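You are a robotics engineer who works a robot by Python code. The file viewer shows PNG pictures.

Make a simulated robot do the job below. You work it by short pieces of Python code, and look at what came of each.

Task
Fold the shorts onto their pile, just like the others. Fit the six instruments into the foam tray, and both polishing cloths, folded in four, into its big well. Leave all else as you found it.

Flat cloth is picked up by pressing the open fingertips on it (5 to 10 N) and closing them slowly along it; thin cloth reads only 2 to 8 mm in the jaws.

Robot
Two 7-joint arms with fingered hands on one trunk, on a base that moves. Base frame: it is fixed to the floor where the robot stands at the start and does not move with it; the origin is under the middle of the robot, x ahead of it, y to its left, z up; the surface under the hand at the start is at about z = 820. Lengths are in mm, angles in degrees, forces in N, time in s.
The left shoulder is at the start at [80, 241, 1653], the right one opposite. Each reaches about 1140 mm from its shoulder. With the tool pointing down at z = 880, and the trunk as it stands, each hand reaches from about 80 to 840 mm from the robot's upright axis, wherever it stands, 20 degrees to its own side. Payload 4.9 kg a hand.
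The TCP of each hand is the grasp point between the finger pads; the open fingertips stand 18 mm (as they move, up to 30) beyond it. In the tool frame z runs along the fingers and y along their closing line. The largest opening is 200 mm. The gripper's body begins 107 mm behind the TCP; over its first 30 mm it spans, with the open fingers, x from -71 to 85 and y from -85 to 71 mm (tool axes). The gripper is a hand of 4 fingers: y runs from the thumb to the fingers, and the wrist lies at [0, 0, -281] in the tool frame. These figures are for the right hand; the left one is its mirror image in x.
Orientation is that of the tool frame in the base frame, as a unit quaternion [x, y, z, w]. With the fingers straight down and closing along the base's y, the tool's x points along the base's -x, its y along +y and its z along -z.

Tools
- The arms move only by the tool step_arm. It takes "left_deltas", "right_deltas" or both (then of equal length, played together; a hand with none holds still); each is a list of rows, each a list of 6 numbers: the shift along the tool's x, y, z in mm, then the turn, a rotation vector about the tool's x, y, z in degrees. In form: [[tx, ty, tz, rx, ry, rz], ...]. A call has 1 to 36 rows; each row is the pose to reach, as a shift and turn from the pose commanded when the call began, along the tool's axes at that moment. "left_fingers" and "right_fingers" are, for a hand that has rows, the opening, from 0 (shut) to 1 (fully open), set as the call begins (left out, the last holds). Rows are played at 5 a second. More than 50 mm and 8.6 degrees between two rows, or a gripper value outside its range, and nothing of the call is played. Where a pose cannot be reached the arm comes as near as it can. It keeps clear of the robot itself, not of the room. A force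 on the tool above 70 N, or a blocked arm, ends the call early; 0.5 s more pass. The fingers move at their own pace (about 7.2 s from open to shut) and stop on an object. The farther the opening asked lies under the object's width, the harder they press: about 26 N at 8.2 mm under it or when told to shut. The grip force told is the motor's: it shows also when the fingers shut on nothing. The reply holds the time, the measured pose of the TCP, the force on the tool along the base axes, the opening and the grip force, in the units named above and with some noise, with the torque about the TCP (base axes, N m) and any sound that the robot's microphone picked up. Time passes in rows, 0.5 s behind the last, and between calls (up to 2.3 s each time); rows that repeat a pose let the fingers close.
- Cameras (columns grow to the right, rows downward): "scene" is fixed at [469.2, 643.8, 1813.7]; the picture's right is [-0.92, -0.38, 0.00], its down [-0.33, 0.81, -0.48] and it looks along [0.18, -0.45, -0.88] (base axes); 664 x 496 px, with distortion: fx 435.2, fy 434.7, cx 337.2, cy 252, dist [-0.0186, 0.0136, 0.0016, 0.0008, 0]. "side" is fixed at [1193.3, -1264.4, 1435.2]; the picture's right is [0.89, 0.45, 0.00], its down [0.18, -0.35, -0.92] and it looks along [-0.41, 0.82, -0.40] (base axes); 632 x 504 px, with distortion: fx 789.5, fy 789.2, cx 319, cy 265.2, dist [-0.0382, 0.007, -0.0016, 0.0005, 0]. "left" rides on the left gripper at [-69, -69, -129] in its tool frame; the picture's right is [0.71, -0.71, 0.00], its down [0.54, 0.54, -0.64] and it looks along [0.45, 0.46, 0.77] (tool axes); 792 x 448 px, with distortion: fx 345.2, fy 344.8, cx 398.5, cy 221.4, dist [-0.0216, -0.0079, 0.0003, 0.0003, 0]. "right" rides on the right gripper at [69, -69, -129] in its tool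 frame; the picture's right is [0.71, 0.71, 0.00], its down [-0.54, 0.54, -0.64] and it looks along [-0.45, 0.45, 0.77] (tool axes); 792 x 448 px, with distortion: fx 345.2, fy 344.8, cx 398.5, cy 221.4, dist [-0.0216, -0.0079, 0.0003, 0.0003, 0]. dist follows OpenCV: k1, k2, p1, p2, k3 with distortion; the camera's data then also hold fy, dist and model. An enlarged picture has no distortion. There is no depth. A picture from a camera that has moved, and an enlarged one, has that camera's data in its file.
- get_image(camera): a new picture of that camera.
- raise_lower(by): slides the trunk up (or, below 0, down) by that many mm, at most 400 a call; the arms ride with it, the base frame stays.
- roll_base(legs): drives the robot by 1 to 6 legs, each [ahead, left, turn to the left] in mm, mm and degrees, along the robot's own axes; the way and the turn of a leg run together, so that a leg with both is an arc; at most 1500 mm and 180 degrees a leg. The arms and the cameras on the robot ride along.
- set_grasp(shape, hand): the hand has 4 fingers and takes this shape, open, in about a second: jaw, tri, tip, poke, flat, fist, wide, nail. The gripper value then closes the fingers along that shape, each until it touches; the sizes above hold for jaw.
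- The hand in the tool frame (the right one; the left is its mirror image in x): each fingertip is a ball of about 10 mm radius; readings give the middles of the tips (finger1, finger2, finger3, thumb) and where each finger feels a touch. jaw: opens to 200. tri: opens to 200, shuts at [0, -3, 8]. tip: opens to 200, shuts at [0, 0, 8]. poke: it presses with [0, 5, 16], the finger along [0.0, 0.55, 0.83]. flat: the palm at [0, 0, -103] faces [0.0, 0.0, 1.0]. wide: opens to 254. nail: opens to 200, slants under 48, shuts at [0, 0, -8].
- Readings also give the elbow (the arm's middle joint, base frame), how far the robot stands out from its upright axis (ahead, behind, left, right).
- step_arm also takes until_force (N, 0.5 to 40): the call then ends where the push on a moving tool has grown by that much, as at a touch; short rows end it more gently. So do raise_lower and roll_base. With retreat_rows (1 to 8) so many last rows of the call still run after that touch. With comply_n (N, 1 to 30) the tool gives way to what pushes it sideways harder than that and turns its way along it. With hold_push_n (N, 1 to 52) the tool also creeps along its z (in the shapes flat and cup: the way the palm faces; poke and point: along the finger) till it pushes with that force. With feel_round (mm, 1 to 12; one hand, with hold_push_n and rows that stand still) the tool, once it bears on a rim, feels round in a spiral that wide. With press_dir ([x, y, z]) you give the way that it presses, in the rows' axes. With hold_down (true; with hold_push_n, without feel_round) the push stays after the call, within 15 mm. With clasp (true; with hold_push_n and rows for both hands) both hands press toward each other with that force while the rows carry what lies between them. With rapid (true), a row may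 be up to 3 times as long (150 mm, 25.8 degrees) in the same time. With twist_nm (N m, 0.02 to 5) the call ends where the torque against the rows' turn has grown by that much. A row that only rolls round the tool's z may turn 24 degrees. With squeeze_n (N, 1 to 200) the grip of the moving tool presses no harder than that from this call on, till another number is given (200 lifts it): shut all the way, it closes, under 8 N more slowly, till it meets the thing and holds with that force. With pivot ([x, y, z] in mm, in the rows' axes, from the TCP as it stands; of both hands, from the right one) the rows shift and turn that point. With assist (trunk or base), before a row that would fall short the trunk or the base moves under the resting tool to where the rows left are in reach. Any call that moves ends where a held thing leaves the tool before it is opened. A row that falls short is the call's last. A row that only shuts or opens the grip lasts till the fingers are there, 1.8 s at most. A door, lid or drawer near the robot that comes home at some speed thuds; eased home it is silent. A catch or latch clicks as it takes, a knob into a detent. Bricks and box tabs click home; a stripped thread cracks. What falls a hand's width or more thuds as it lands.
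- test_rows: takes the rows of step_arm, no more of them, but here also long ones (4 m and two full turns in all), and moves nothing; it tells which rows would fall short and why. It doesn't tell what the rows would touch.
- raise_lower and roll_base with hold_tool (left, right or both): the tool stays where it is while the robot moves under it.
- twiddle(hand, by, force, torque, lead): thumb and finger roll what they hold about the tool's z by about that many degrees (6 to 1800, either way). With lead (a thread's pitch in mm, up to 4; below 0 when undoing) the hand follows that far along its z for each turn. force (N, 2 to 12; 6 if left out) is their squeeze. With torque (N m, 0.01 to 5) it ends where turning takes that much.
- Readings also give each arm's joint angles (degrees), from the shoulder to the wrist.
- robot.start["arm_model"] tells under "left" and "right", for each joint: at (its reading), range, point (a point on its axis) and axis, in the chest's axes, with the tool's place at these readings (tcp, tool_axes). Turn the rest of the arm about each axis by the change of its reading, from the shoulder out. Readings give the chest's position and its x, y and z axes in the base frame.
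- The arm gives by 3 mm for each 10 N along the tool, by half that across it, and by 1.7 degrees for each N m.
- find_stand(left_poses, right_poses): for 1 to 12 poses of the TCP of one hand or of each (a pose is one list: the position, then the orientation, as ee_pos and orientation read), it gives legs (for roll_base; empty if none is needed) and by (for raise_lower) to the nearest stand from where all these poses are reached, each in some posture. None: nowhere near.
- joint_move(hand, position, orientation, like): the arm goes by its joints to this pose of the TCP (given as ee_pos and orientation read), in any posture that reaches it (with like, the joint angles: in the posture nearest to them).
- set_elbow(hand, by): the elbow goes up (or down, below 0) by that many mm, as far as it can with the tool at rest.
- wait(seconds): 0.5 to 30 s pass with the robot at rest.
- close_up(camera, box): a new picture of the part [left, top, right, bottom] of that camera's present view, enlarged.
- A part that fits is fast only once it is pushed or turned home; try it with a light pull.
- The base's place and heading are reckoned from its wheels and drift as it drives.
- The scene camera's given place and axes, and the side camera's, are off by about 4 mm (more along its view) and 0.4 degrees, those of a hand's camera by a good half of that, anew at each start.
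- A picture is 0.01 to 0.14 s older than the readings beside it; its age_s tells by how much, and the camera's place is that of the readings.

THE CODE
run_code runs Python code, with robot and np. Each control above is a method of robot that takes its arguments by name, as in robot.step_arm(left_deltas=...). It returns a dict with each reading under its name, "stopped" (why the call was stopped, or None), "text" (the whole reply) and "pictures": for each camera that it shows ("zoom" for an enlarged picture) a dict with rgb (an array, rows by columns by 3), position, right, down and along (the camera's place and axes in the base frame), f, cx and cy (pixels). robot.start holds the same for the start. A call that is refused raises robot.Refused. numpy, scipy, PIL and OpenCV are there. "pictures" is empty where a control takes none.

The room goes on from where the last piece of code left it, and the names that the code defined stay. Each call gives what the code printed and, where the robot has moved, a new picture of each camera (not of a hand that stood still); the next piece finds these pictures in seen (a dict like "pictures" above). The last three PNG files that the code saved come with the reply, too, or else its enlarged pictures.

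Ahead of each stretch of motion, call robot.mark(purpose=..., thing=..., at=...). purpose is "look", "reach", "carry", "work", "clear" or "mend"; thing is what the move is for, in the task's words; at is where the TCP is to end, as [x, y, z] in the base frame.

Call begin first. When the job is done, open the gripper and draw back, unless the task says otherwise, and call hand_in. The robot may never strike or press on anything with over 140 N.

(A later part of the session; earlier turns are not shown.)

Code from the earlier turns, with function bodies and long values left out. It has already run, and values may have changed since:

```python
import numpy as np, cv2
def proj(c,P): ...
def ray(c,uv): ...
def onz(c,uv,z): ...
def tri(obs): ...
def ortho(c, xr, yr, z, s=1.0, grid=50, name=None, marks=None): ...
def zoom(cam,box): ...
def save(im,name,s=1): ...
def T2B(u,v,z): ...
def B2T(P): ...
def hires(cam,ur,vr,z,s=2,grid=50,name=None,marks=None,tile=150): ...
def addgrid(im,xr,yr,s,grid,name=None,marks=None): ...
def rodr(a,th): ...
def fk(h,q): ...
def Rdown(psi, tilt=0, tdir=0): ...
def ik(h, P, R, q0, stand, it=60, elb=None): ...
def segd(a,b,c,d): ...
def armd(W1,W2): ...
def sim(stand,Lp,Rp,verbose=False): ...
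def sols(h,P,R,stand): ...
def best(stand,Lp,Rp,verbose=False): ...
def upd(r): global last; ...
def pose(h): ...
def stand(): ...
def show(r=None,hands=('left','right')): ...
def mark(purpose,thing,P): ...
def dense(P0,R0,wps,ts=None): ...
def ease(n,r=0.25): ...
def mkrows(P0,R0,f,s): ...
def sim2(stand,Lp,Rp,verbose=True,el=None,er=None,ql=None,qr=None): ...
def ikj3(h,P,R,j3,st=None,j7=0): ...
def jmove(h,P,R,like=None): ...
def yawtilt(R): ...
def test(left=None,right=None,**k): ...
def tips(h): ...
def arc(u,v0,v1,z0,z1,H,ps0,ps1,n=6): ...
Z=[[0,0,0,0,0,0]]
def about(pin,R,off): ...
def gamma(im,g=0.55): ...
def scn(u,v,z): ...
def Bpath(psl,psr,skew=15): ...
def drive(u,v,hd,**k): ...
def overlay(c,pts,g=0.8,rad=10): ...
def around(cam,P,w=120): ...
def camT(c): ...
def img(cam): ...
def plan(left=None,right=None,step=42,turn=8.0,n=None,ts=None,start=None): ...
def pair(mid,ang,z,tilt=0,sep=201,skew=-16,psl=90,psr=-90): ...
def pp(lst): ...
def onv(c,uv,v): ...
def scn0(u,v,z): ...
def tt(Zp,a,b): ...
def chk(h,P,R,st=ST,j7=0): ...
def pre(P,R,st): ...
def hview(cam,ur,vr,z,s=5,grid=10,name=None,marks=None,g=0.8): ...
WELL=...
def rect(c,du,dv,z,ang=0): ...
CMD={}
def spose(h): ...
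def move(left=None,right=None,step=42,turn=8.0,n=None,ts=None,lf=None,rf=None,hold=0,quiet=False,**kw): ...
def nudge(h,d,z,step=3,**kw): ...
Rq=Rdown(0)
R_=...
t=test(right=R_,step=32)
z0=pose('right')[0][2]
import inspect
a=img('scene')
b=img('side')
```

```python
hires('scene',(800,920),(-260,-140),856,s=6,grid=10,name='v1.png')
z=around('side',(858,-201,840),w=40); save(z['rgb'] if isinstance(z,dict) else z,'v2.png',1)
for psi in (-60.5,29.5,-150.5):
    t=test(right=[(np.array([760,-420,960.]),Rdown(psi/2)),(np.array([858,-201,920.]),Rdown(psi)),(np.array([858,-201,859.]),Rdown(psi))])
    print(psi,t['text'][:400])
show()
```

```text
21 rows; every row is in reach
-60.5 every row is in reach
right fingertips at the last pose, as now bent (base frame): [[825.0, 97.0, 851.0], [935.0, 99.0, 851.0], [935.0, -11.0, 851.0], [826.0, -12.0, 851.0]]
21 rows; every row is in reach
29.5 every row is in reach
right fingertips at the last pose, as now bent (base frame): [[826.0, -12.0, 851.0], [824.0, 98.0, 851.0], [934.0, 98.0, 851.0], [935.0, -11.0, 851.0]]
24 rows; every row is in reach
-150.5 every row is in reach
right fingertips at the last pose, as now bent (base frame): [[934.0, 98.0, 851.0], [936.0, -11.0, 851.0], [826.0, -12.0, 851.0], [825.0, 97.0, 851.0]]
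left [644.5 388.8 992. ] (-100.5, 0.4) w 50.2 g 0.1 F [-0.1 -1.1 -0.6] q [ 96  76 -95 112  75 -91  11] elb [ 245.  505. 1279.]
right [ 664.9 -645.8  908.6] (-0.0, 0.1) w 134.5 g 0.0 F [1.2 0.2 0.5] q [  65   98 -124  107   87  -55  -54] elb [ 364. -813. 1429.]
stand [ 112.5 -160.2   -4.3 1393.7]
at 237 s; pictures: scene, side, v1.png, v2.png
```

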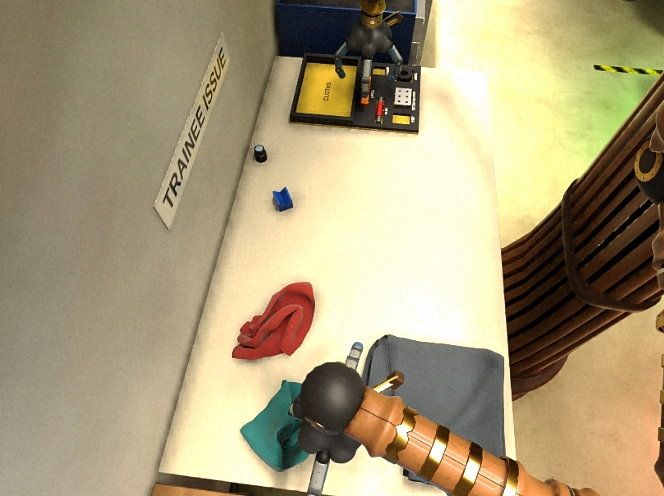

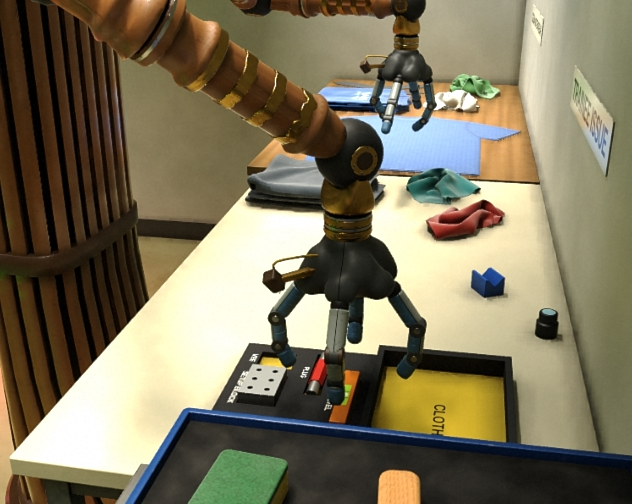

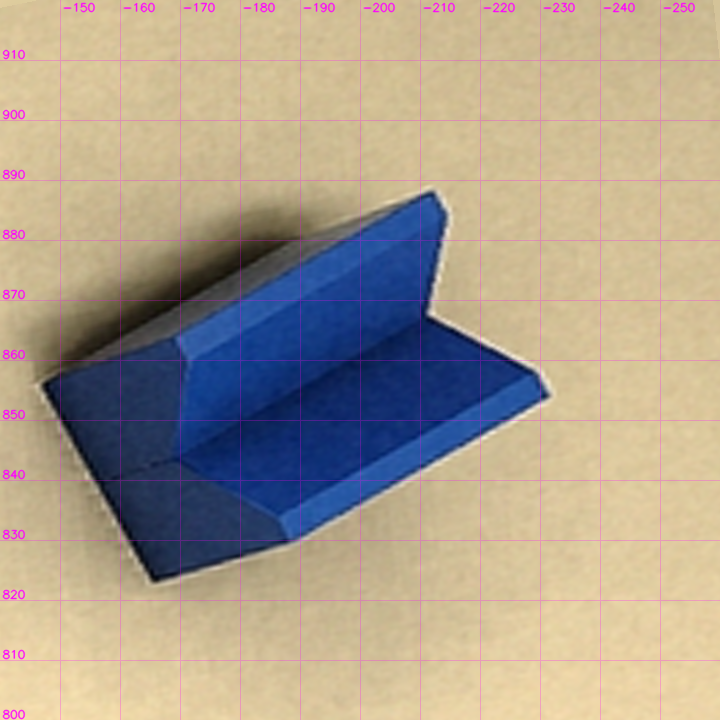

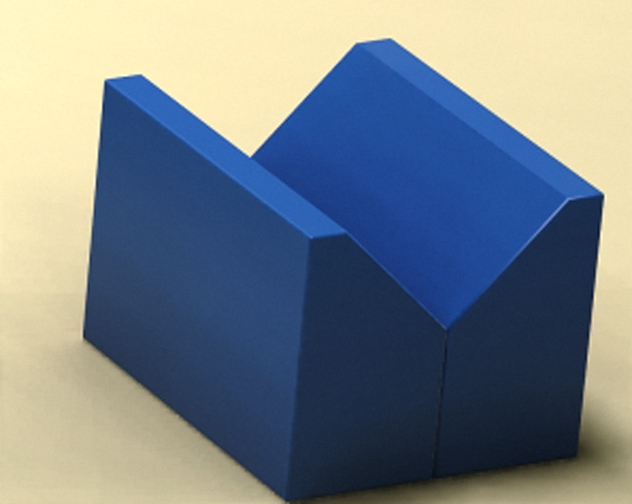

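```python
PV=np.array([857.0,-200.0,859.0])
mark('reach','vee block',PV)
r=move(right=[(np.array([720,-520,935.]),Rdown(-17)),(np.array([820,-280,935.]),Rdown(-50)),(PV+[0,0,32],Rdown(-60.5))],rf=0.40,hold=1)
show(hands=('right',))
hview('right',(800,920),(-260,-140),856,s=6,grid=10,name='v1.png',marks=[PV])
print(tips('right'))
```

```text
stopped: None | t 240.4
right [ 854.7 -198.5  891.1] (-60.3, 0.4) w 80.9 g 0.0 F [1.2 0.2 1.1] q [  12   86 -114   73   92  -66   28] elb [ 611. -495. 1344.]
stand [ 112.5 -160.2   -4.3 1395.1]
  > right joints allow a turn about the tool's z of: [140.0, -200.0]
right [ 854.7 -198.5  891.1] (-60.3, 0.4) w 80.9 g 0.0 F [1.2 0.2 1.1] q [  12   86 -114   73   92  -66   28] elb [ 611. -495. 1344.]
stand [ 112.5 -160.2   -4.3 1395.1]
[[ 831.21562013 -155.29552079  883.15107351]
 [ 898.35242537 -174.11069844  882.93090981]
 [ 878.28580263 -241.26692825  883.6460676 ]
 [ 810.9143807  -223.05169636  883.16979746]]
at 240 s; pictures: scene, right, side, v1.png
```

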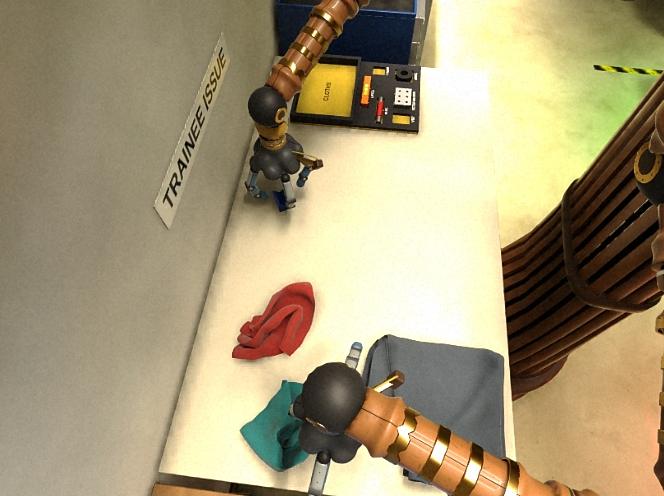

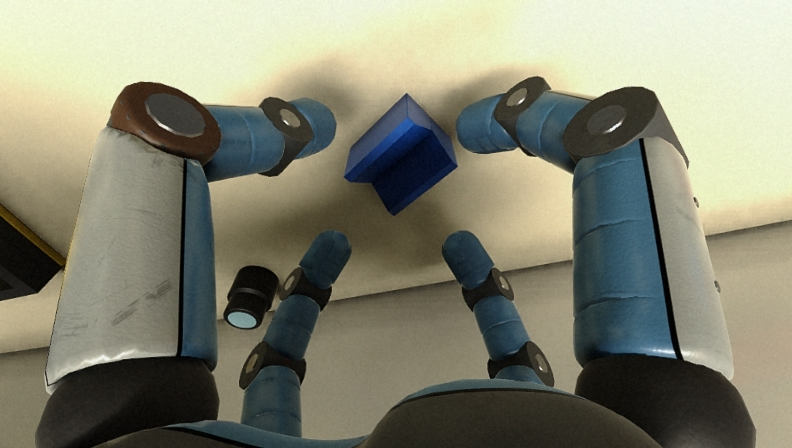

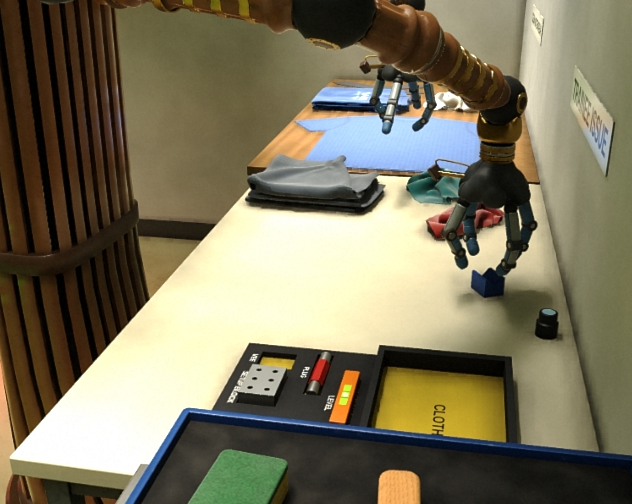

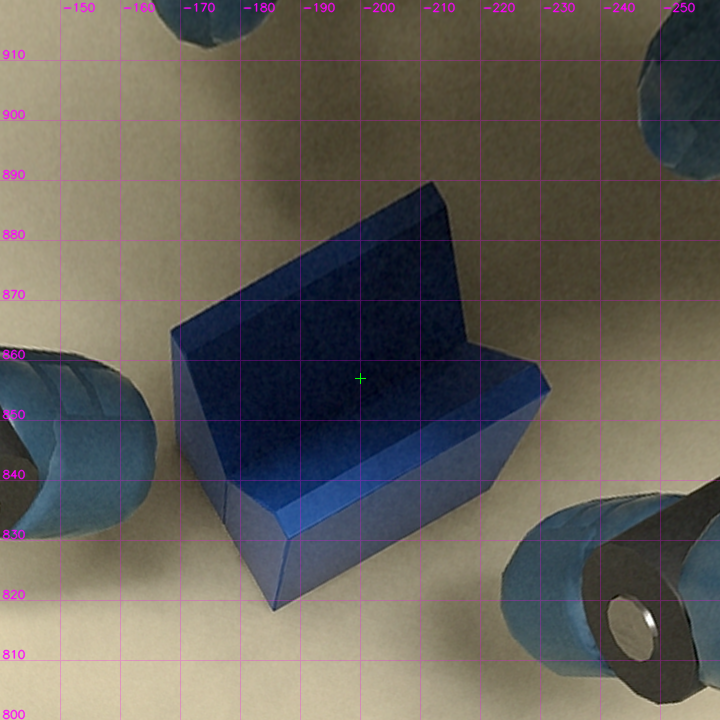

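```python
print(CMD['right'][0] if 'right' in CMD else CMD)
p=pose('right')[0]
r=nudge('right',(860-p[0],-200-p[1]),858.5,step=12,rf=0.33)
show(hands=('right',))
r=upd(robot.step_arm(right_deltas=Z*7,right_fingers=0.0,squeeze_n=12))
print(r['text'])
print(tips('right'))
```

```text
[ 857. -200.  891.]
stopped: None | t 241.8
right [ 860.3 -199.3  858.8] (-60.2, 0.3) w 65.4 g 0.0 F [ 0.5 -0.1  0.7] q [  10   83 -115   69   92  -64   26] elb [ 610. -484. 1323.]
stand [ 112.5 -160.2   -4.3 1396.1]
  > right joints allow a turn about the tool's z of: [150.0, -190.0]
right [ 860.3 -199.3  858.8] (-60.2, 0.3) w 65.4 g 0.0 F [ 0.5 -0.1  0.7] q [  10   83 -115   69   92  -64   26] elb [ 610. -484. 1323.]
stand [ 112.5 -160.2   -4.3 1396.1]
t: 244.7
left_ee_pos: [512.2, 551.8, 992.0]
left_orientation: [0.669, 0.743, 0.0, 0.0]
left_ft_force: [-0.2, -0.1, -0.3]
left_mean force: [-0.17, -0.14, -0.37]
left_wrist_torque: [0.04, -0.09, -0.09]
left_width: 50.2
left_grasp_force: 0.1
left_shape: tip
left_fingertips: [[-145.5, -0.5, -13.4], [0.5, 33.5, 8.3], [146.2, 0.1, -13.5], [-0.3, -35.1, 8.3]]
left_joint angles: [95.8, 75.0, -94.9, 113.0, 74.1, -91.3, 12.0]
left_elbow: [93.0, 552.0, 1277.0]
right_ee_pos: [881.5, 45.4, 859.3]
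right_orientation: [0.376, 0.927, -0.002, 0.002]
right_ft_force: [-1.7, -0.3, 2.8]
right_mean force: [-0.68, -0.16, 1.71]
right_wrist_torque: [0.08, -0.04, 0.0]
right_width: 36.1
right_grasp_force: 11.2
right_shape: jaw
right_fingertips: [[29.2, -0.5, 8.0], [-0.2, 27.4, 8.4], [-24.8, -0.1, 6.7], [-0.1, -26.5, 7.5]]
right_touch: [[27.5, -1.6, 16.3], [0.4, 20.6, 8.5], [-23.1, -0.3, 16.7], [-0.1, -20.2, 8.2]]
right_joint angles: [10.3, 82.8, -115.1, 69.2, 91.6, -64.0, 26.0]
right_elbow: [720.0, -297.0, 1322.0]
right joints allow a turn about the tool's z of: [150.0, -190.0]
trunk travel left (down, up): [-413.0, 427.0]
robot x, y, heading: [152.3, -123.0, 11.7]
stands out: [820.0, 300.0, 760.0, 370.0]
chest position: [157.6, -119.6, 1396.1]
chest axes: [[0.9796, 0.2009, -0.0038], [-0.201, 0.9796, -0.0024], [0.0032, 0.0031, 1.0]]
[[ 844.90678746 -174.29963168  851.14914716]
 [ 883.7376757  -185.91845516  850.84082939]
 [ 872.12542576 -220.93114717  852.72949287]
 [ 836.93533922 -212.64923552  851.85900513]]
at 245 s; pictures: scene, right, side
```

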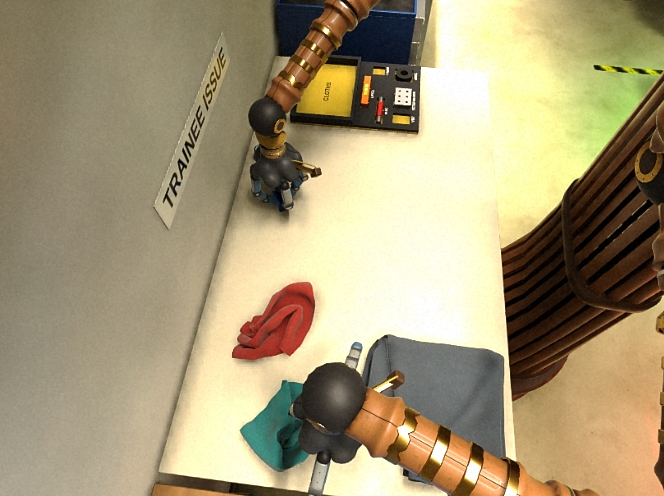

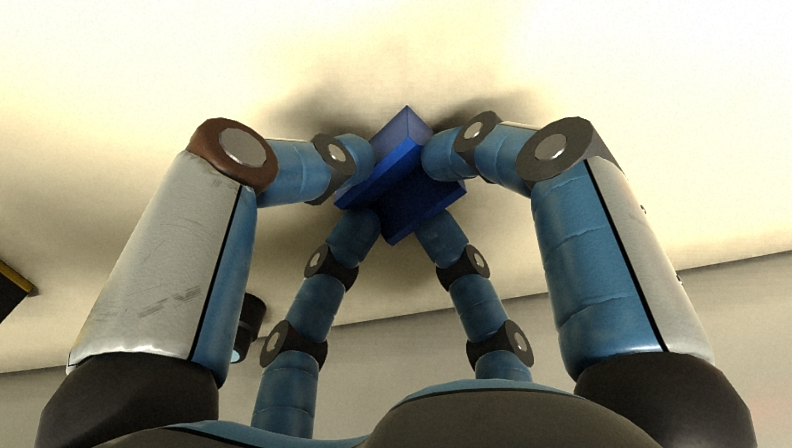

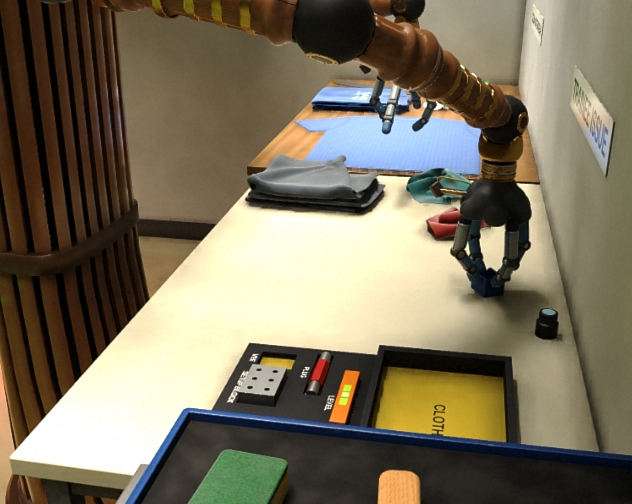

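```python
WV=np.array([545.5,-546.5,868.0])
mark('carry','vee block',WV)
p,R=pose('right')
r=move(right=[(np.array([859,-201,880.]),Rdown(-60.2))],step=7)
show(hands=('right',)); print(r['right_fingertips'],r.get('right_touch'))
if r['right_width']>30 and r['stopped'] is None:
    r=move(right=[(np.array([830,-235,905.]),Rdown(-55)),(np.array([580,-510,908.]),Rdown(-6)),(np.array([545.5,-546.5,896.]),Rdown(0)),(np.array([545.5,-546.5,884.]),Rdown(0))],step=32,turn=6,hold=1)
    show(hands=('right',)); print(r['right_fingertips'],r.get('right_touch'))
    zt=pose('right')[0][2]-3.3
    hview('right',(495,600),(-600,-495),839.5,s=7,grid=10,name='v1.png',marks=[np.array([545.5,-546.5,839.5])])
    hview('right',(495,600),(-600,-495),zt,s=7,grid=10,name='v2.png')
    z=around('side',(545,-546,860),w=60); save(z['rgb'] if isinstance(z,dict) else z,'v3.png',1)
```

```text
stopped: None | t 246.3
right [ 858.7 -200.9  879.9] (-60.2, 0.1) w 35.7 g 12.0 F [ 1.3  0.1 -5. ] q [  12   84 -114   72   92  -65   27] elb [ 610. -494. 1334.]
stand [ 112.5 -160.2   -4.3 1396.1]
  > right_touch: [[26.8, -1.3, 16.4], [0.1, 20.4, 7.9], [-22.8, 0.0, 16.9], [0.2, -19.7, 8.1]]
  > right joints allow a turn about the tool's z of: [150.0, -190.0]
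right [ 858.7 -200.9  879.9] (-60.2, 0.1) w 35.7 g 12.0 F [ 1.3  0.1 -5. ] q [  12   84 -114   72   92  -65   27] elb [ 610. -494. 1334.]
stand [ 112.5 -160.2   -4.3 1396.1]
[[29.2, -0.5, 8.0], [-0.2, 27.4, 8.4], [-24.8, -0.1, 6.7], [-0.1, -26.5, 7.5]] [[26.8, -1.3, 16.4], [0.1, 20.4, 7.9], [-22.8, 0.0, 16.9], [0.2, -19.7, 8.1]]
stopped: None | t 251.3
right [ 546.2 -547.7  881.3] (0.3, 0.5) w 35.7 g 11.9 F [ 0.1  0.3 -4.6] q [  64   99 -133  127   69  -50  -27] elb [ 368. -811. 1435.]
stand [ 112.5 -160.2   -4.3 1394.7]
  > right_touch: [[26.9, -1.2, 16.3], [-0.1, 19.9, 8.2], [-23.8, 0.8, 17.2], [-0.6, -19.1, 7.9]]
  > right joints allow a turn about the tool's z of: [240.0, -150.0]
right [ 546.2 -547.7  881.3] (0.3, 0.5) w 35.7 g 11.9 F [ 0.1  0.3 -4.6] q [  64   99 -133  127   69  -50  -27] elb [ 368. -811. 1435.]
stand [ 112.5 -160.2   -4.3 1394.7]
[[29.2, -0.5, 8.0], [-0.2, 27.4, 8.4], [-26.1, 0.1, 7.1], [-0.1, -26.5, 7.5]] [[26.9, -1.2, 16.3], [-0.1, 19.9, 8.2], [-23.8, 0.8, 17.2], [-0.6, -19.1, 7.9]]
at 251 s; pictures: scene, right, side, v1.png, v2.png, v3.png
```

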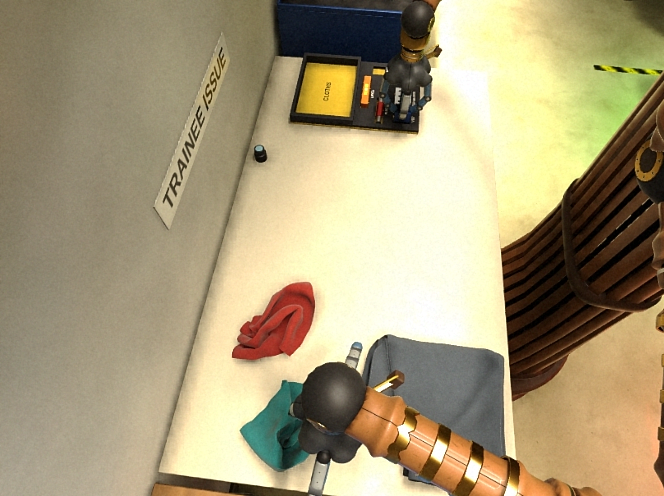

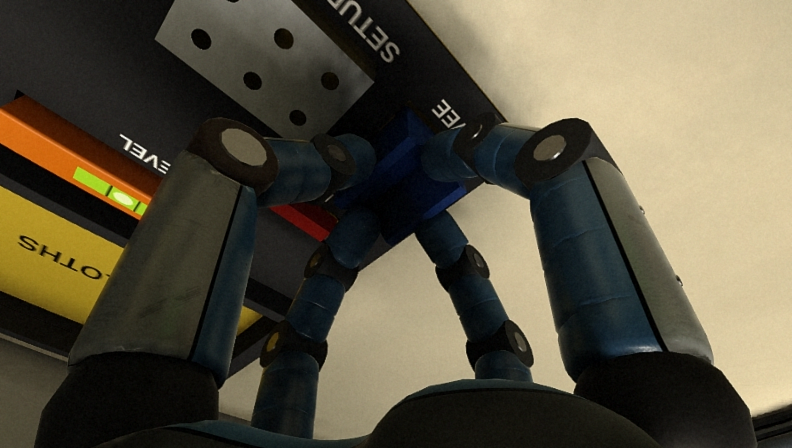

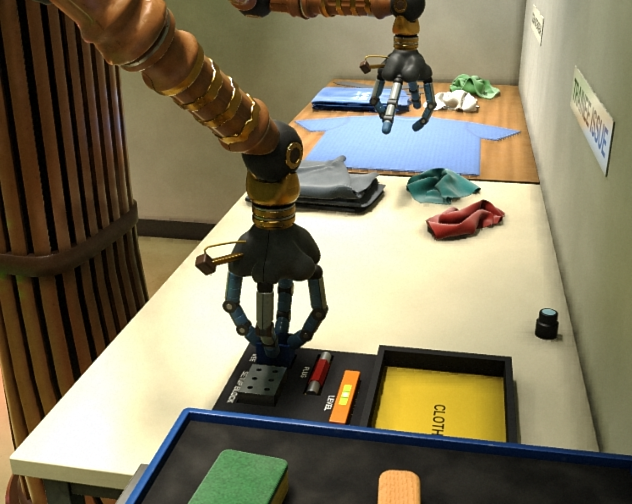

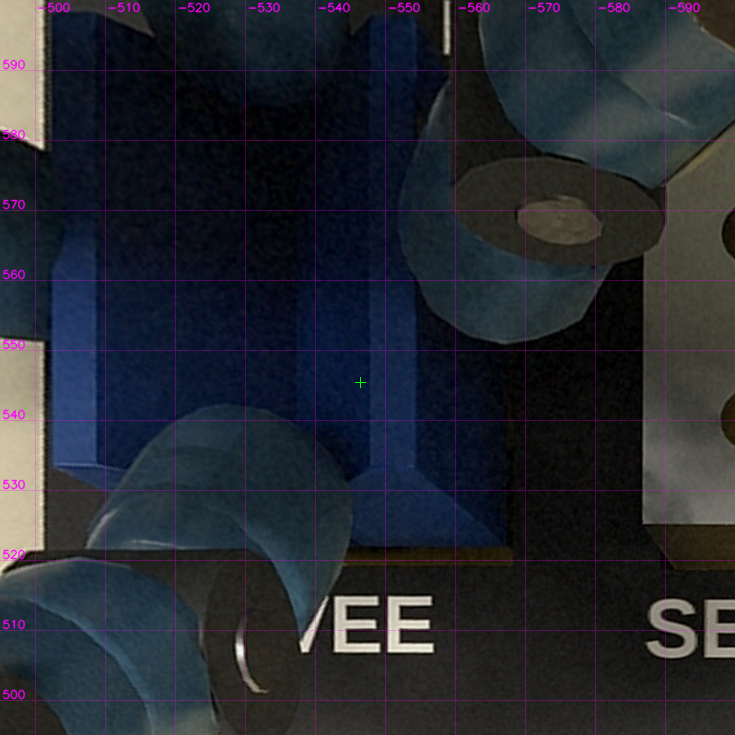

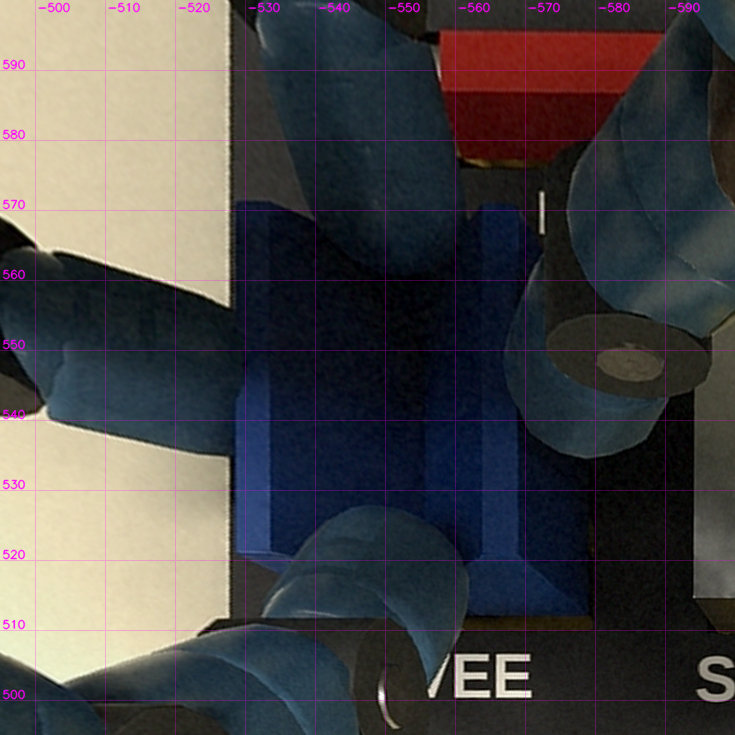

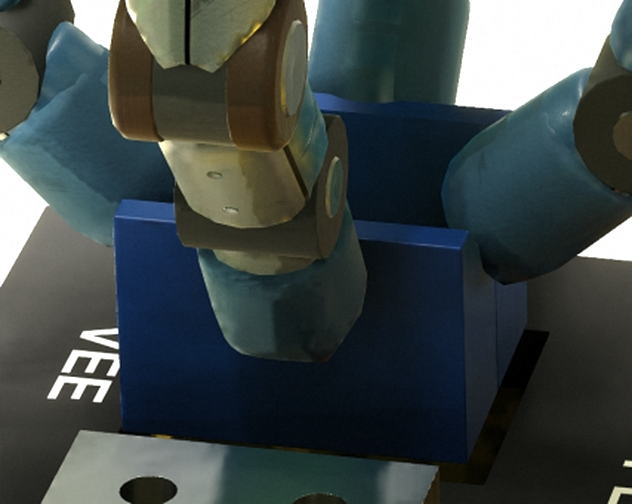

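```python
r=nudge('right',(0,2.2),868.0,step=3,until_force=7)
show(hands=('right',))
p=pose('right')[0]
print(p)
hview('right',(495,600),(-600,-495),p[2]-3.3,s=7,grid=10,name='v2.png')
z=around('side',(545,-546,850),w=60); save(z['rgb'] if isinstance(z,dict) else z,'v3.png',1)
```

```text
stopped: None | t 253.1
right [ 546.2 -545.   868. ] (0.3, 0.5) w 35.7 g 11.6 F [ 2.4  0.5 -3.9] q [  66   95 -132  126   66  -54  -28] elb [ 357. -818. 1404.]
stand [ 112.5 -160.2   -4.3 1395.7]
  > right_touch: [[27.3, -0.7, 16.5], [0.0, 19.9, 8.5], [-22.6, 1.1, 17.0], [-0.7, -20.8, 8.0]]
  > right joints allow a turn about the tool's z of: [240.0, -150.0]
right [ 546.2 -545.   868. ] (0.3, 0.5) w 35.7 g 11.6 F [ 2.4  0.5 -3.9] q [  66   95 -132  126   66  -54  -28] elb [ 357. -818. 1404.]
stand [ 112.5 -160.2   -4.3 1395.7]
[ 546.24459834 -544.97689748  868.        ]
at 253 s; pictures: scene, right, side, v2.png, v3.png
```

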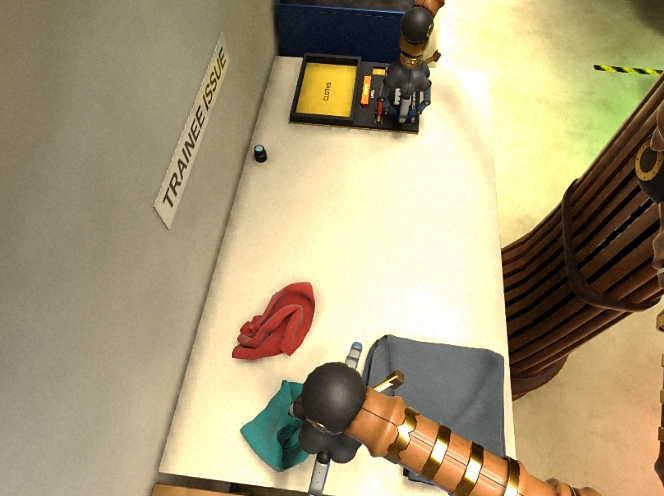

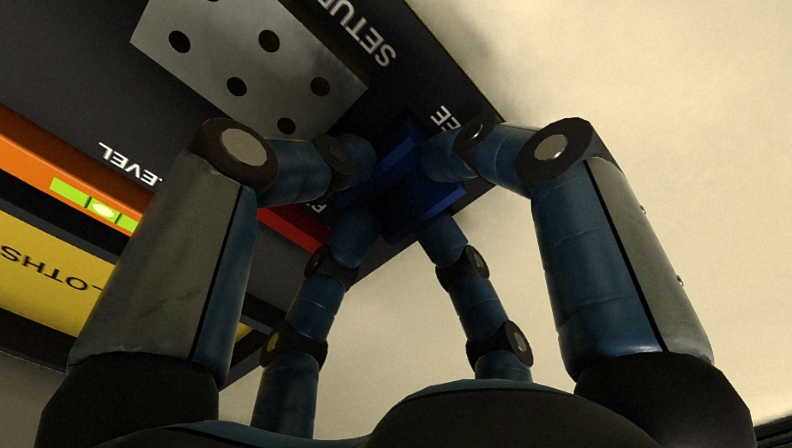

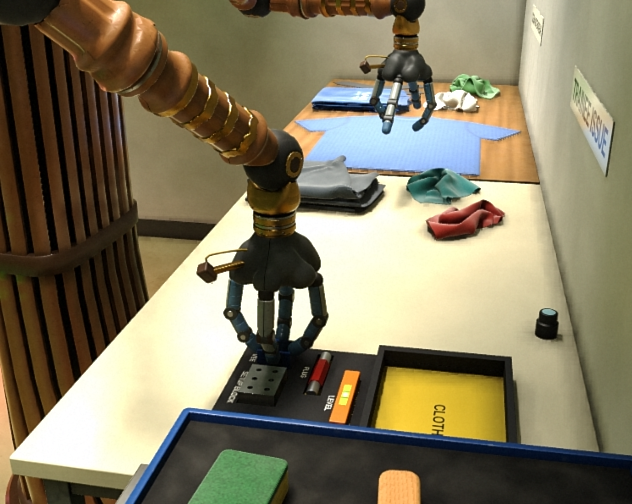

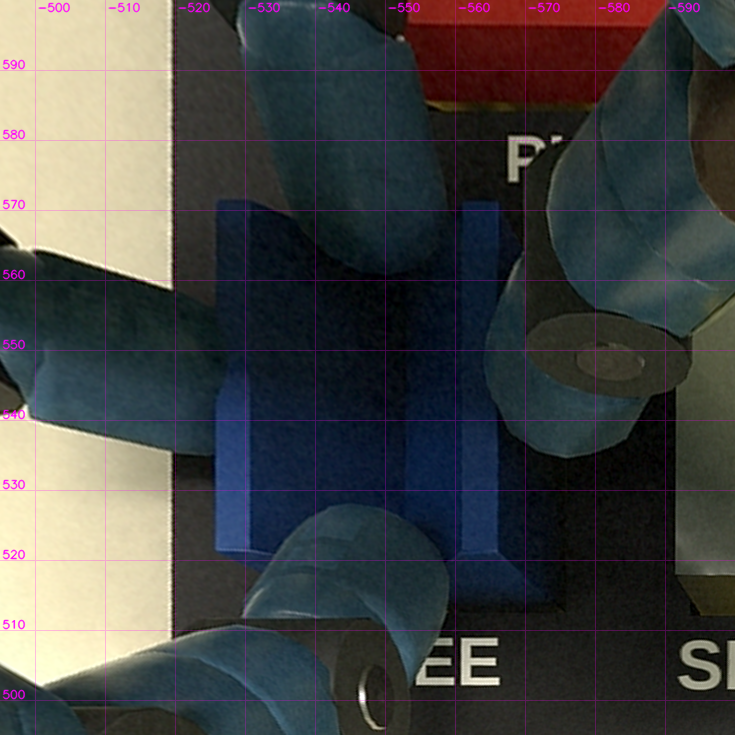

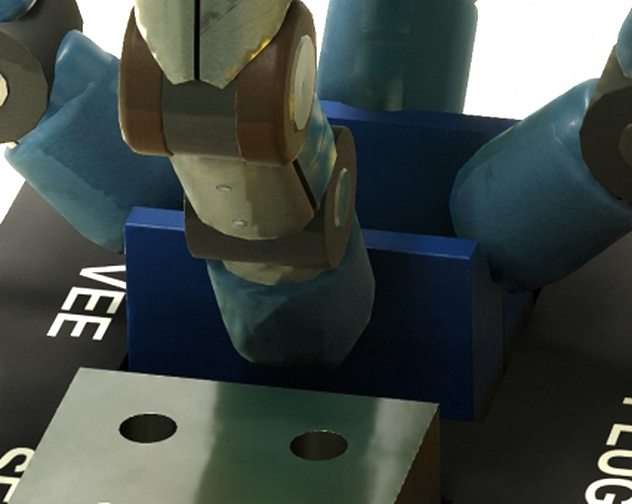

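```python
mark('clear','vee block',(546,-545,905))
p,R=pose('right')
r=upd(robot.step_arm(right_deltas=[[0,0,0,0,0,0],[0,0,0,0,0,0],[0,0,-2,0,0,0],[0,0,-8,0,0,0],[0,0,-20,0,0,0],[0,0,-38,0,0,0]],right_fingers=0.235))
CMD['right']=(np.array([545.5,-544.3,906.]),Rdown(0))
show(hands=('right',))
hview('right',(495,600),(-600,-495),864.5,s=7,grid=10,name='v2.png')
RL=Rdown(-45,26,0)
PL=np.array([951,-355,857.])
H=PL-RL[:,2]*55
print(H, RL)
path=[(np.array([640,-500,925.]),Rdown(-12,6,0)),(np.array([850,-385,925.]),Rdown(-40,24,0)),(H,RL)]
t=test(right=path+[(PL,RL)]); print(t['text'])
```

```text
right [ 546.3 -545.2  905.7] (0.3, 0.5) w 46.4 g 0.1 F [ 1.6  0.8 -1.3] q [  67   98 -129  129   70  -55  -29] elb [ 349. -820. 1434.]
stand [ 112.5 -160.2   -4.3 1395.7]
[ 926.88958693 -355.          906.43367255] [[-0.63554337  0.63554337  0.43837115]
 [ 0.70710678  0.70710678  0.        ]
 [-0.30997521  0.30997521 -0.89879405]]
15 rows; every row is in reach
every row is in reach
right fingertips at the last pose, as now bent (base frame): [[990.0, -63.0, 842.0], [1031.0, -52.0, 862.0], [1043.0, -97.0, 862.0], [1003.0, -108.0, 842.0]]
at 256 s; pictures: scene, right, side, v2.png
```

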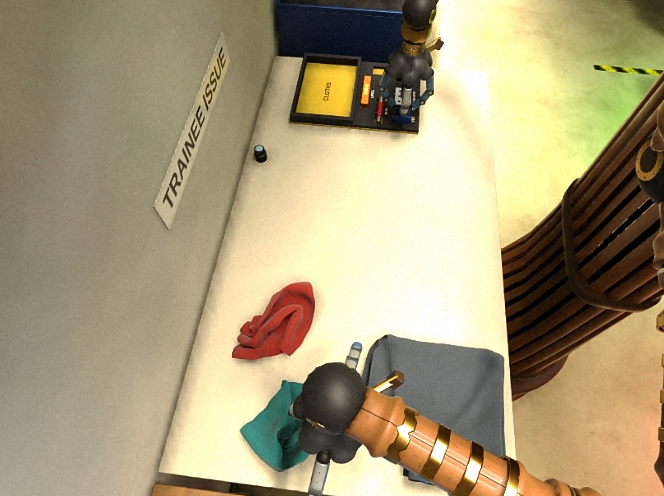

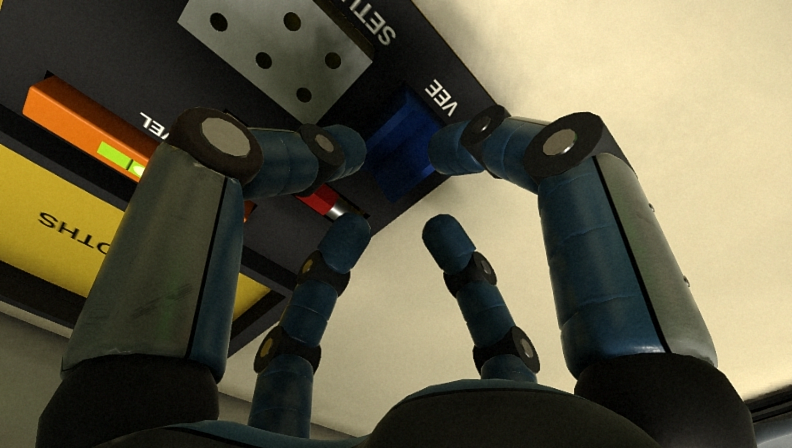

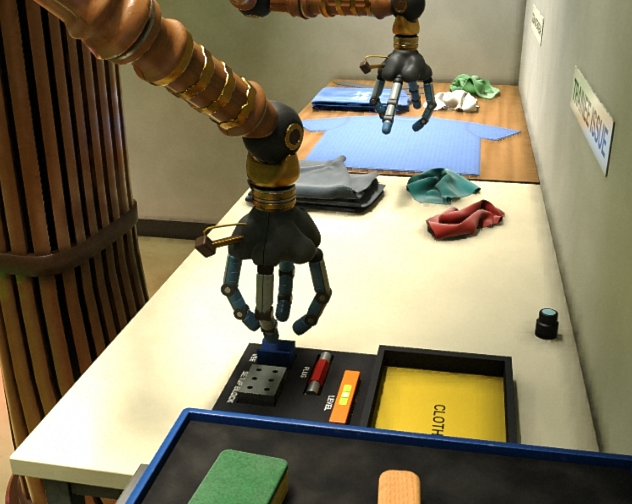

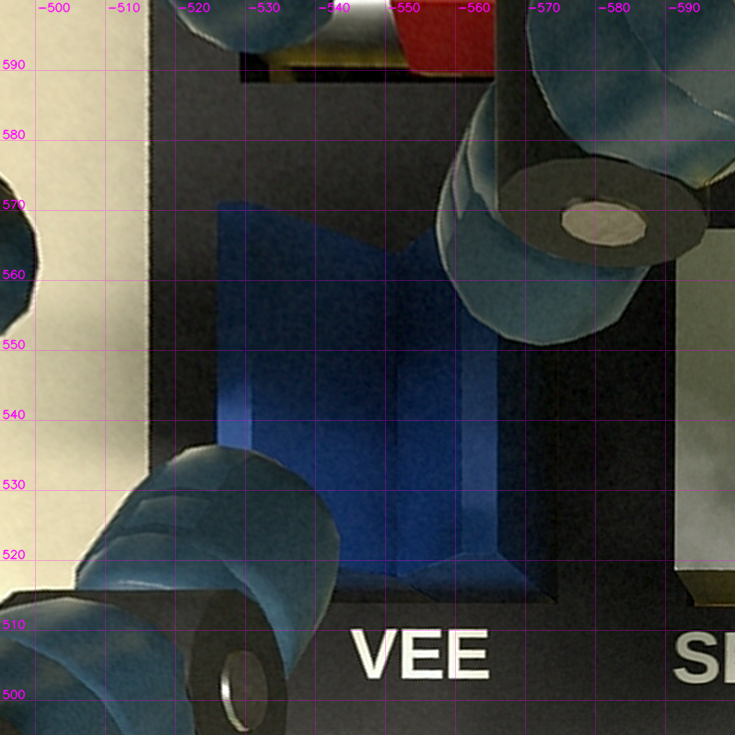

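```python
mark('reach','loupe',PL)
r=move(right=path,rf=0.28,hold=1)
show(hands=('right',))
hview('right',(900,1020),(-415,-295),863,s=6,grid=10,name='v1.png',marks=[np.array([954,-356,863.])])
hview('right',(900,1020),(-415,-295),821,s=6,grid=10,name='v2.png',marks=[np.array([954,-356,821.])])
z=around('side',(954,-356,900),w=110); save(z['rgb'] if isinstance(z,dict) else z,'v3.png',1)
print(tips('right'))
```

```text
stopped: None | t 259.4
right [ 926.9 -355.7  908.3] (-42.1, 26.0) w 55.1 g 0.2 F [ 1.7 -0.1  1.6] q [  34   80 -109   90   54  -58   20] elb [ 539. -652. 1301.]
stand [ 112.5 -160.2   -4.3 1395.3]
  > right joints allow a turn about the tool's z of: [200.0, -210.0]
right [ 926.9 -355.7  908.3] (-42.1, 26.0) w 55.1 g 0.2 F [ 1.7 -0.1  1.6] q [  34   80 -109   90   54  -58   20] elb [ 539. -652. 1301.]
stand [ 112.5 -160.2   -4.3 1395.3]
[[ 905.58113443 -328.85386452  889.42471498]
 [ 954.38496044 -329.68198568  912.42994878]
 [ 954.68172505 -382.5790655   912.99640948]
 [ 905.88620494 -382.31194882  889.32393884]]
at 259 s; pictures: scene, right, side, v1.png, v2.png, v3.png
```

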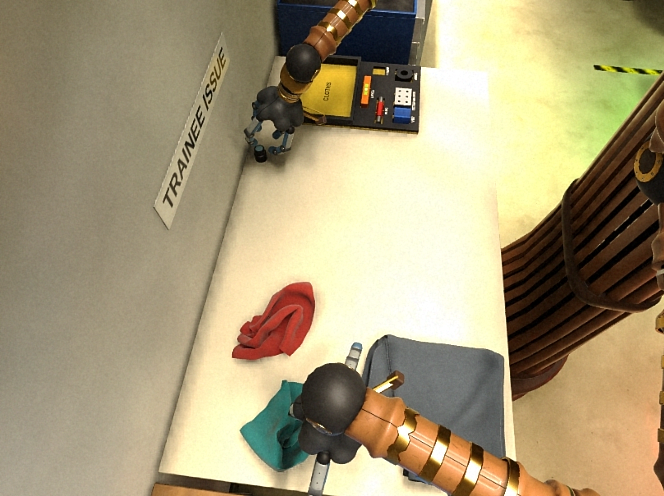

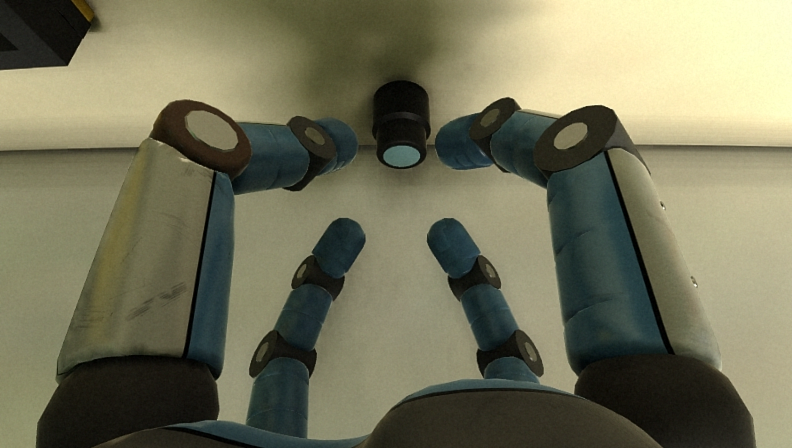

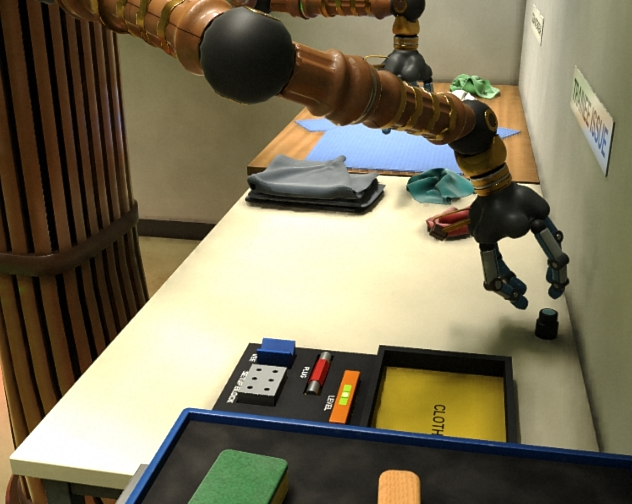

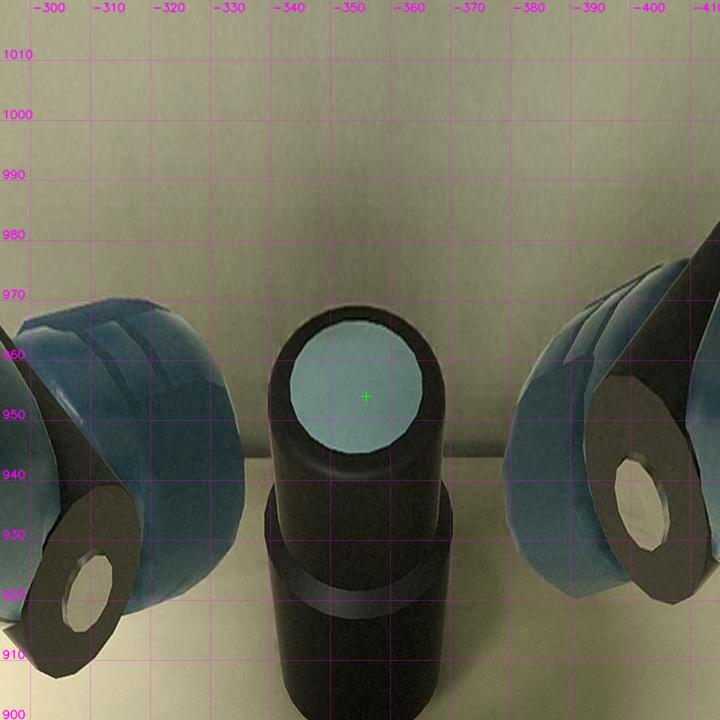

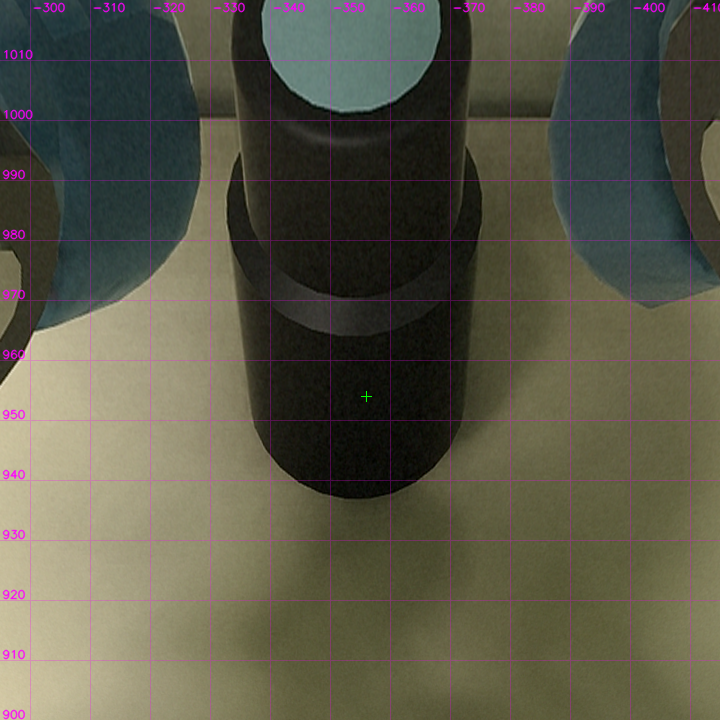

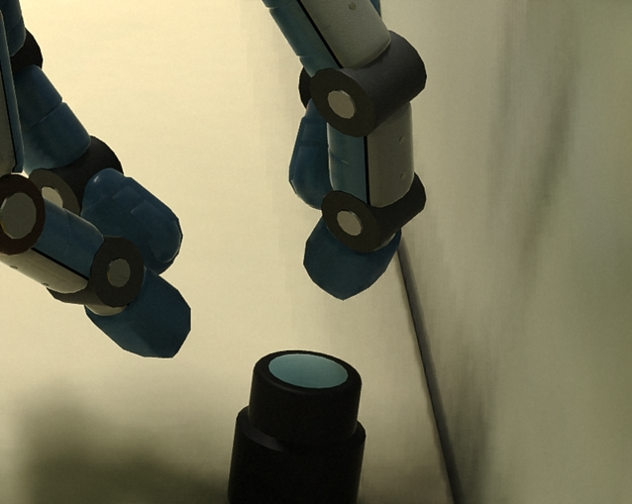

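```python
cs=around('side',(954,-356,900),w=110)
cr=zoom('right',[220,200,420,400])
save(cr['rgb'],'v1.png',1)
print(cr['rgb'].shape, cs['rgb'].shape)
p,R=pose('right')
for px in [(348,222),(341,104)]:
    for v in (-400,-410,-420): print(px,v,np.round(onv(cs,px,v),1))
for px in [(426,205),(426,65),(400,245)]:
    for v in (-375,-385,-395): print(px,v,np.round(onv(cs,px,v),1))
print(proj(cs,tips('right')))
```

```text
(447, 792, 3) (504, 632, 3)
(348, 222) -400 [1067.2 -400.  1052.3]
(348, 222) -410 [1068.6 -410.  1056.7]
(348, 222) -420 [1070.1 -420.  1061.1]
(341, 104) -400 [1062.8 -400.  1077.6]
(341, 104) -410 [1064.3 -410.  1081.7]
(341, 104) -420 [1065.9 -420.  1085.8]
(426, 205) -375 [1078.6 -375.  1048.2]
(426, 205) -385 [1079.9 -385.  1052.5]
(426, 205) -395 [1081.2 -395.  1056.9]
(426, 65) -375 [1074.8 -375.  1078.9]
(426, 65) -385 [1076.2 -385.  1082.9]
(426, 65) -395 [1077.5 -395.  1087. ]
(400, 245) -375 [1074.5 -375.  1038.2]
(400, 245) -385 [1075.9 -385.  1042.6]
(400, 245) -395 [1077.2 -395.  1047.1]
[[-342.33500958  591.87661303]
 [-142.88265436  554.41217811]
 [-208.60455813  653.11494591]
 [-415.37600446  692.902376  ]]
at 259 s; pictures: v1.png
```

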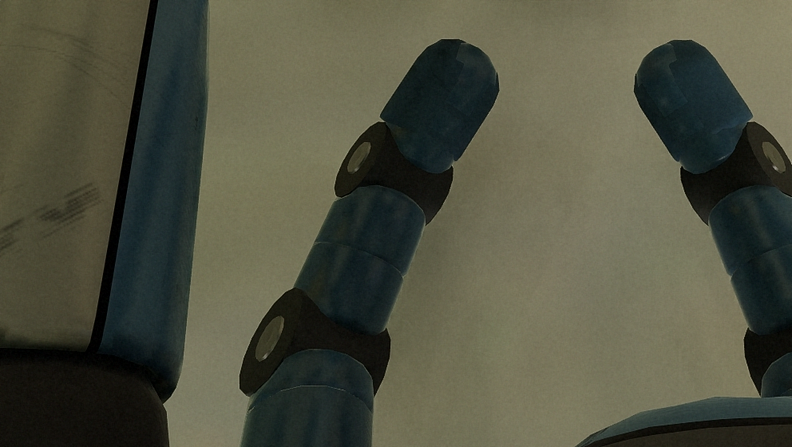

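```python
print({k:(v if k!='rgb' else v.shape) for k,v in cs.items()})
print({k:(v if k!='rgb' else v.shape) for k,v in img('side').items()})
print({k:(v if k!='rgb' else v.shape) for k,v in cr.items()})
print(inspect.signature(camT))
save(cs['rgb'],'v2.png',1)
```

```text
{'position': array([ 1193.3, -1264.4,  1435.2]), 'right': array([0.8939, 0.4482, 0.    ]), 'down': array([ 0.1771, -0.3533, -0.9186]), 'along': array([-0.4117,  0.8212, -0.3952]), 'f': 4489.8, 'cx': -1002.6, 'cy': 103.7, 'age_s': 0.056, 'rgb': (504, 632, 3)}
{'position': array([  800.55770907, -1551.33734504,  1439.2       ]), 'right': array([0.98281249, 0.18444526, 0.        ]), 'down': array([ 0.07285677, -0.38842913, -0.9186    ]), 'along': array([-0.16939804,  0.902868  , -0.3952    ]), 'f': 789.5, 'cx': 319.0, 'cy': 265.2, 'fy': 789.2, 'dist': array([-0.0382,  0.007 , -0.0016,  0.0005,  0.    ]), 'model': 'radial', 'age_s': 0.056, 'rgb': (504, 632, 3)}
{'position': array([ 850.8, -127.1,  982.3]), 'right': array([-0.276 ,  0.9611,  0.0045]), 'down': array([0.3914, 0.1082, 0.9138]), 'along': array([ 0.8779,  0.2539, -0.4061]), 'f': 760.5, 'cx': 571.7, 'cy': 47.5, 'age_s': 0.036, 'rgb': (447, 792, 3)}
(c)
at 259 s; pictures: v2.png
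```

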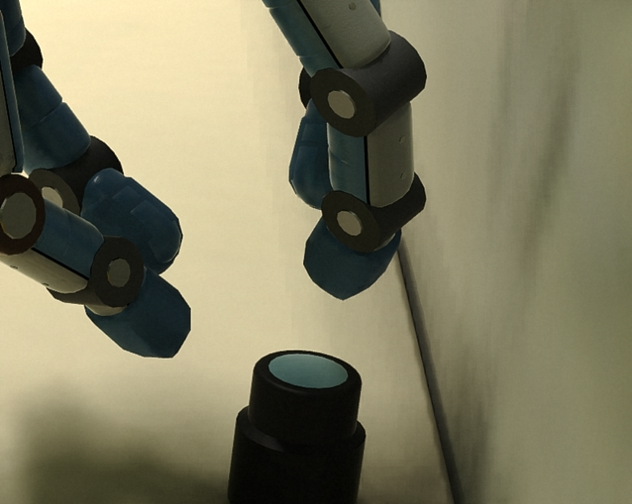

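```python
c=camT(cs); c2=camT(cr)
print(np.round(proj(c,tips('right'))), np.round(proj(c,np.array([[954.5,-354.5,863]]))))
print(tri([(c,(348,222)),(c2,(359,157))]), tri([(c,(341,104)),(c2,(269,338))]))
for px in [(426,205),(426,65),(400,245),(307,371)]:
    for v in (-354.5,-375,-385,-395): print(px,v,np.round(onv(c,px,v),1))
for px in [(458,500),(402,260)]: print(onz(c,px,821))
```

```text
[[130. 234.]
 [313. 176.]
 [330. 251.]
 [139. 314.]] [[300. 369.]]
(array([ 955.45715567, -406.22079707,  933.00385494]), [0.3, 0.3]) (array([ 948.13676323, -418.44021217,  972.54753104]), [0.7, 0.7])
(426, 205) -354.5 [ 982.7 -354.5  916.7]
(426, 205) -375 [ 979.5 -375.   925.7]
(426, 205) -385 [ 978.  -385.   930.1]
(426, 205) -395 [ 976.5 -395.   934.4]
(426, 65) -354.5 [ 977.5 -354.5  958.8]
(426, 65) -375 [ 974.5 -375.   967.1]
(426, 65) -385 [ 973.  -385.   971.1]
(426, 65) -395 [ 971.6 -395.   975.1]
(400, 245) -354.5 [ 977.2 -354.5  903.9]
(400, 245) -375 [ 974.1 -375.   913.1]
(400, 245) -385 [ 972.7 -385.   917.6]
(400, 245) -395 [ 971.2 -395.   922. ]
(307, 371) -354.5 [ 956.5 -354.5  862.4]
(307, 371) -375 [ 953.8 -375.   872.3]
(307, 371) -385 [ 952.5 -385.   877.1]
(307, 371) -395 [ 951.2 -395.   881.9]
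[1004.02321507 -346.06032792  821.        ]
[1004.0352196  -180.79745012  821.        ]
at 259 s; pictures: none, as the robot has not moved
```

```python
RL=Rdown(-45,27,0)
p,_=pose('right'); off=p-CMD['right'][0]; print(off)
PL=np.array([949.5,-354.5,857.2])
tgt=PL-off*np.array([1,1,0.5])
r=move(right=[(tgt-RL[:,2]*30,RL),(tgt,RL)],step=9,rf=0.225,until_force=7)
show(hands=('right',)); print(tips('right'))
z=around('side',(954,-356,870),w=110); save(z['rgb'],'v3.png',1)
```

```text
[-0.01683719 -0.65835543  1.86632745]
stopped: None | t 262.1
right [ 949.6 -354.3  858.7] (-41.8, 27.2) w 44.1 g 0.1 F [ 1.6 -0.2  1.7] q [  31   76 -110   82   51  -53   19] elb [ 545. -628. 1270.]
stand [ 112.5 -160.2   -4.3 1395. ]
  > right joints allow a turn about the tool's z of: [200.0, -210.0]
right [ 949.6 -354.3  858.7] (-41.8, 27.2) w 44.1 g 0.1 F [ 1.6 -0.2  1.7] q [  31   76 -110   82   51  -53   19] elb [ 545. -628. 1270.]
stand [ 112.5 -160.2   -4.3 1395. ]
[[ 933.69655968 -331.15293075  841.2079628 ]
 [ 972.96801512 -331.92307698  861.93595506]
 [ 973.17495353 -376.82317413  861.55065903]
 [ 933.0575617  -375.9088102   840.61387772]]
at 262 s; pictures: scene, right, side, v3.png
```

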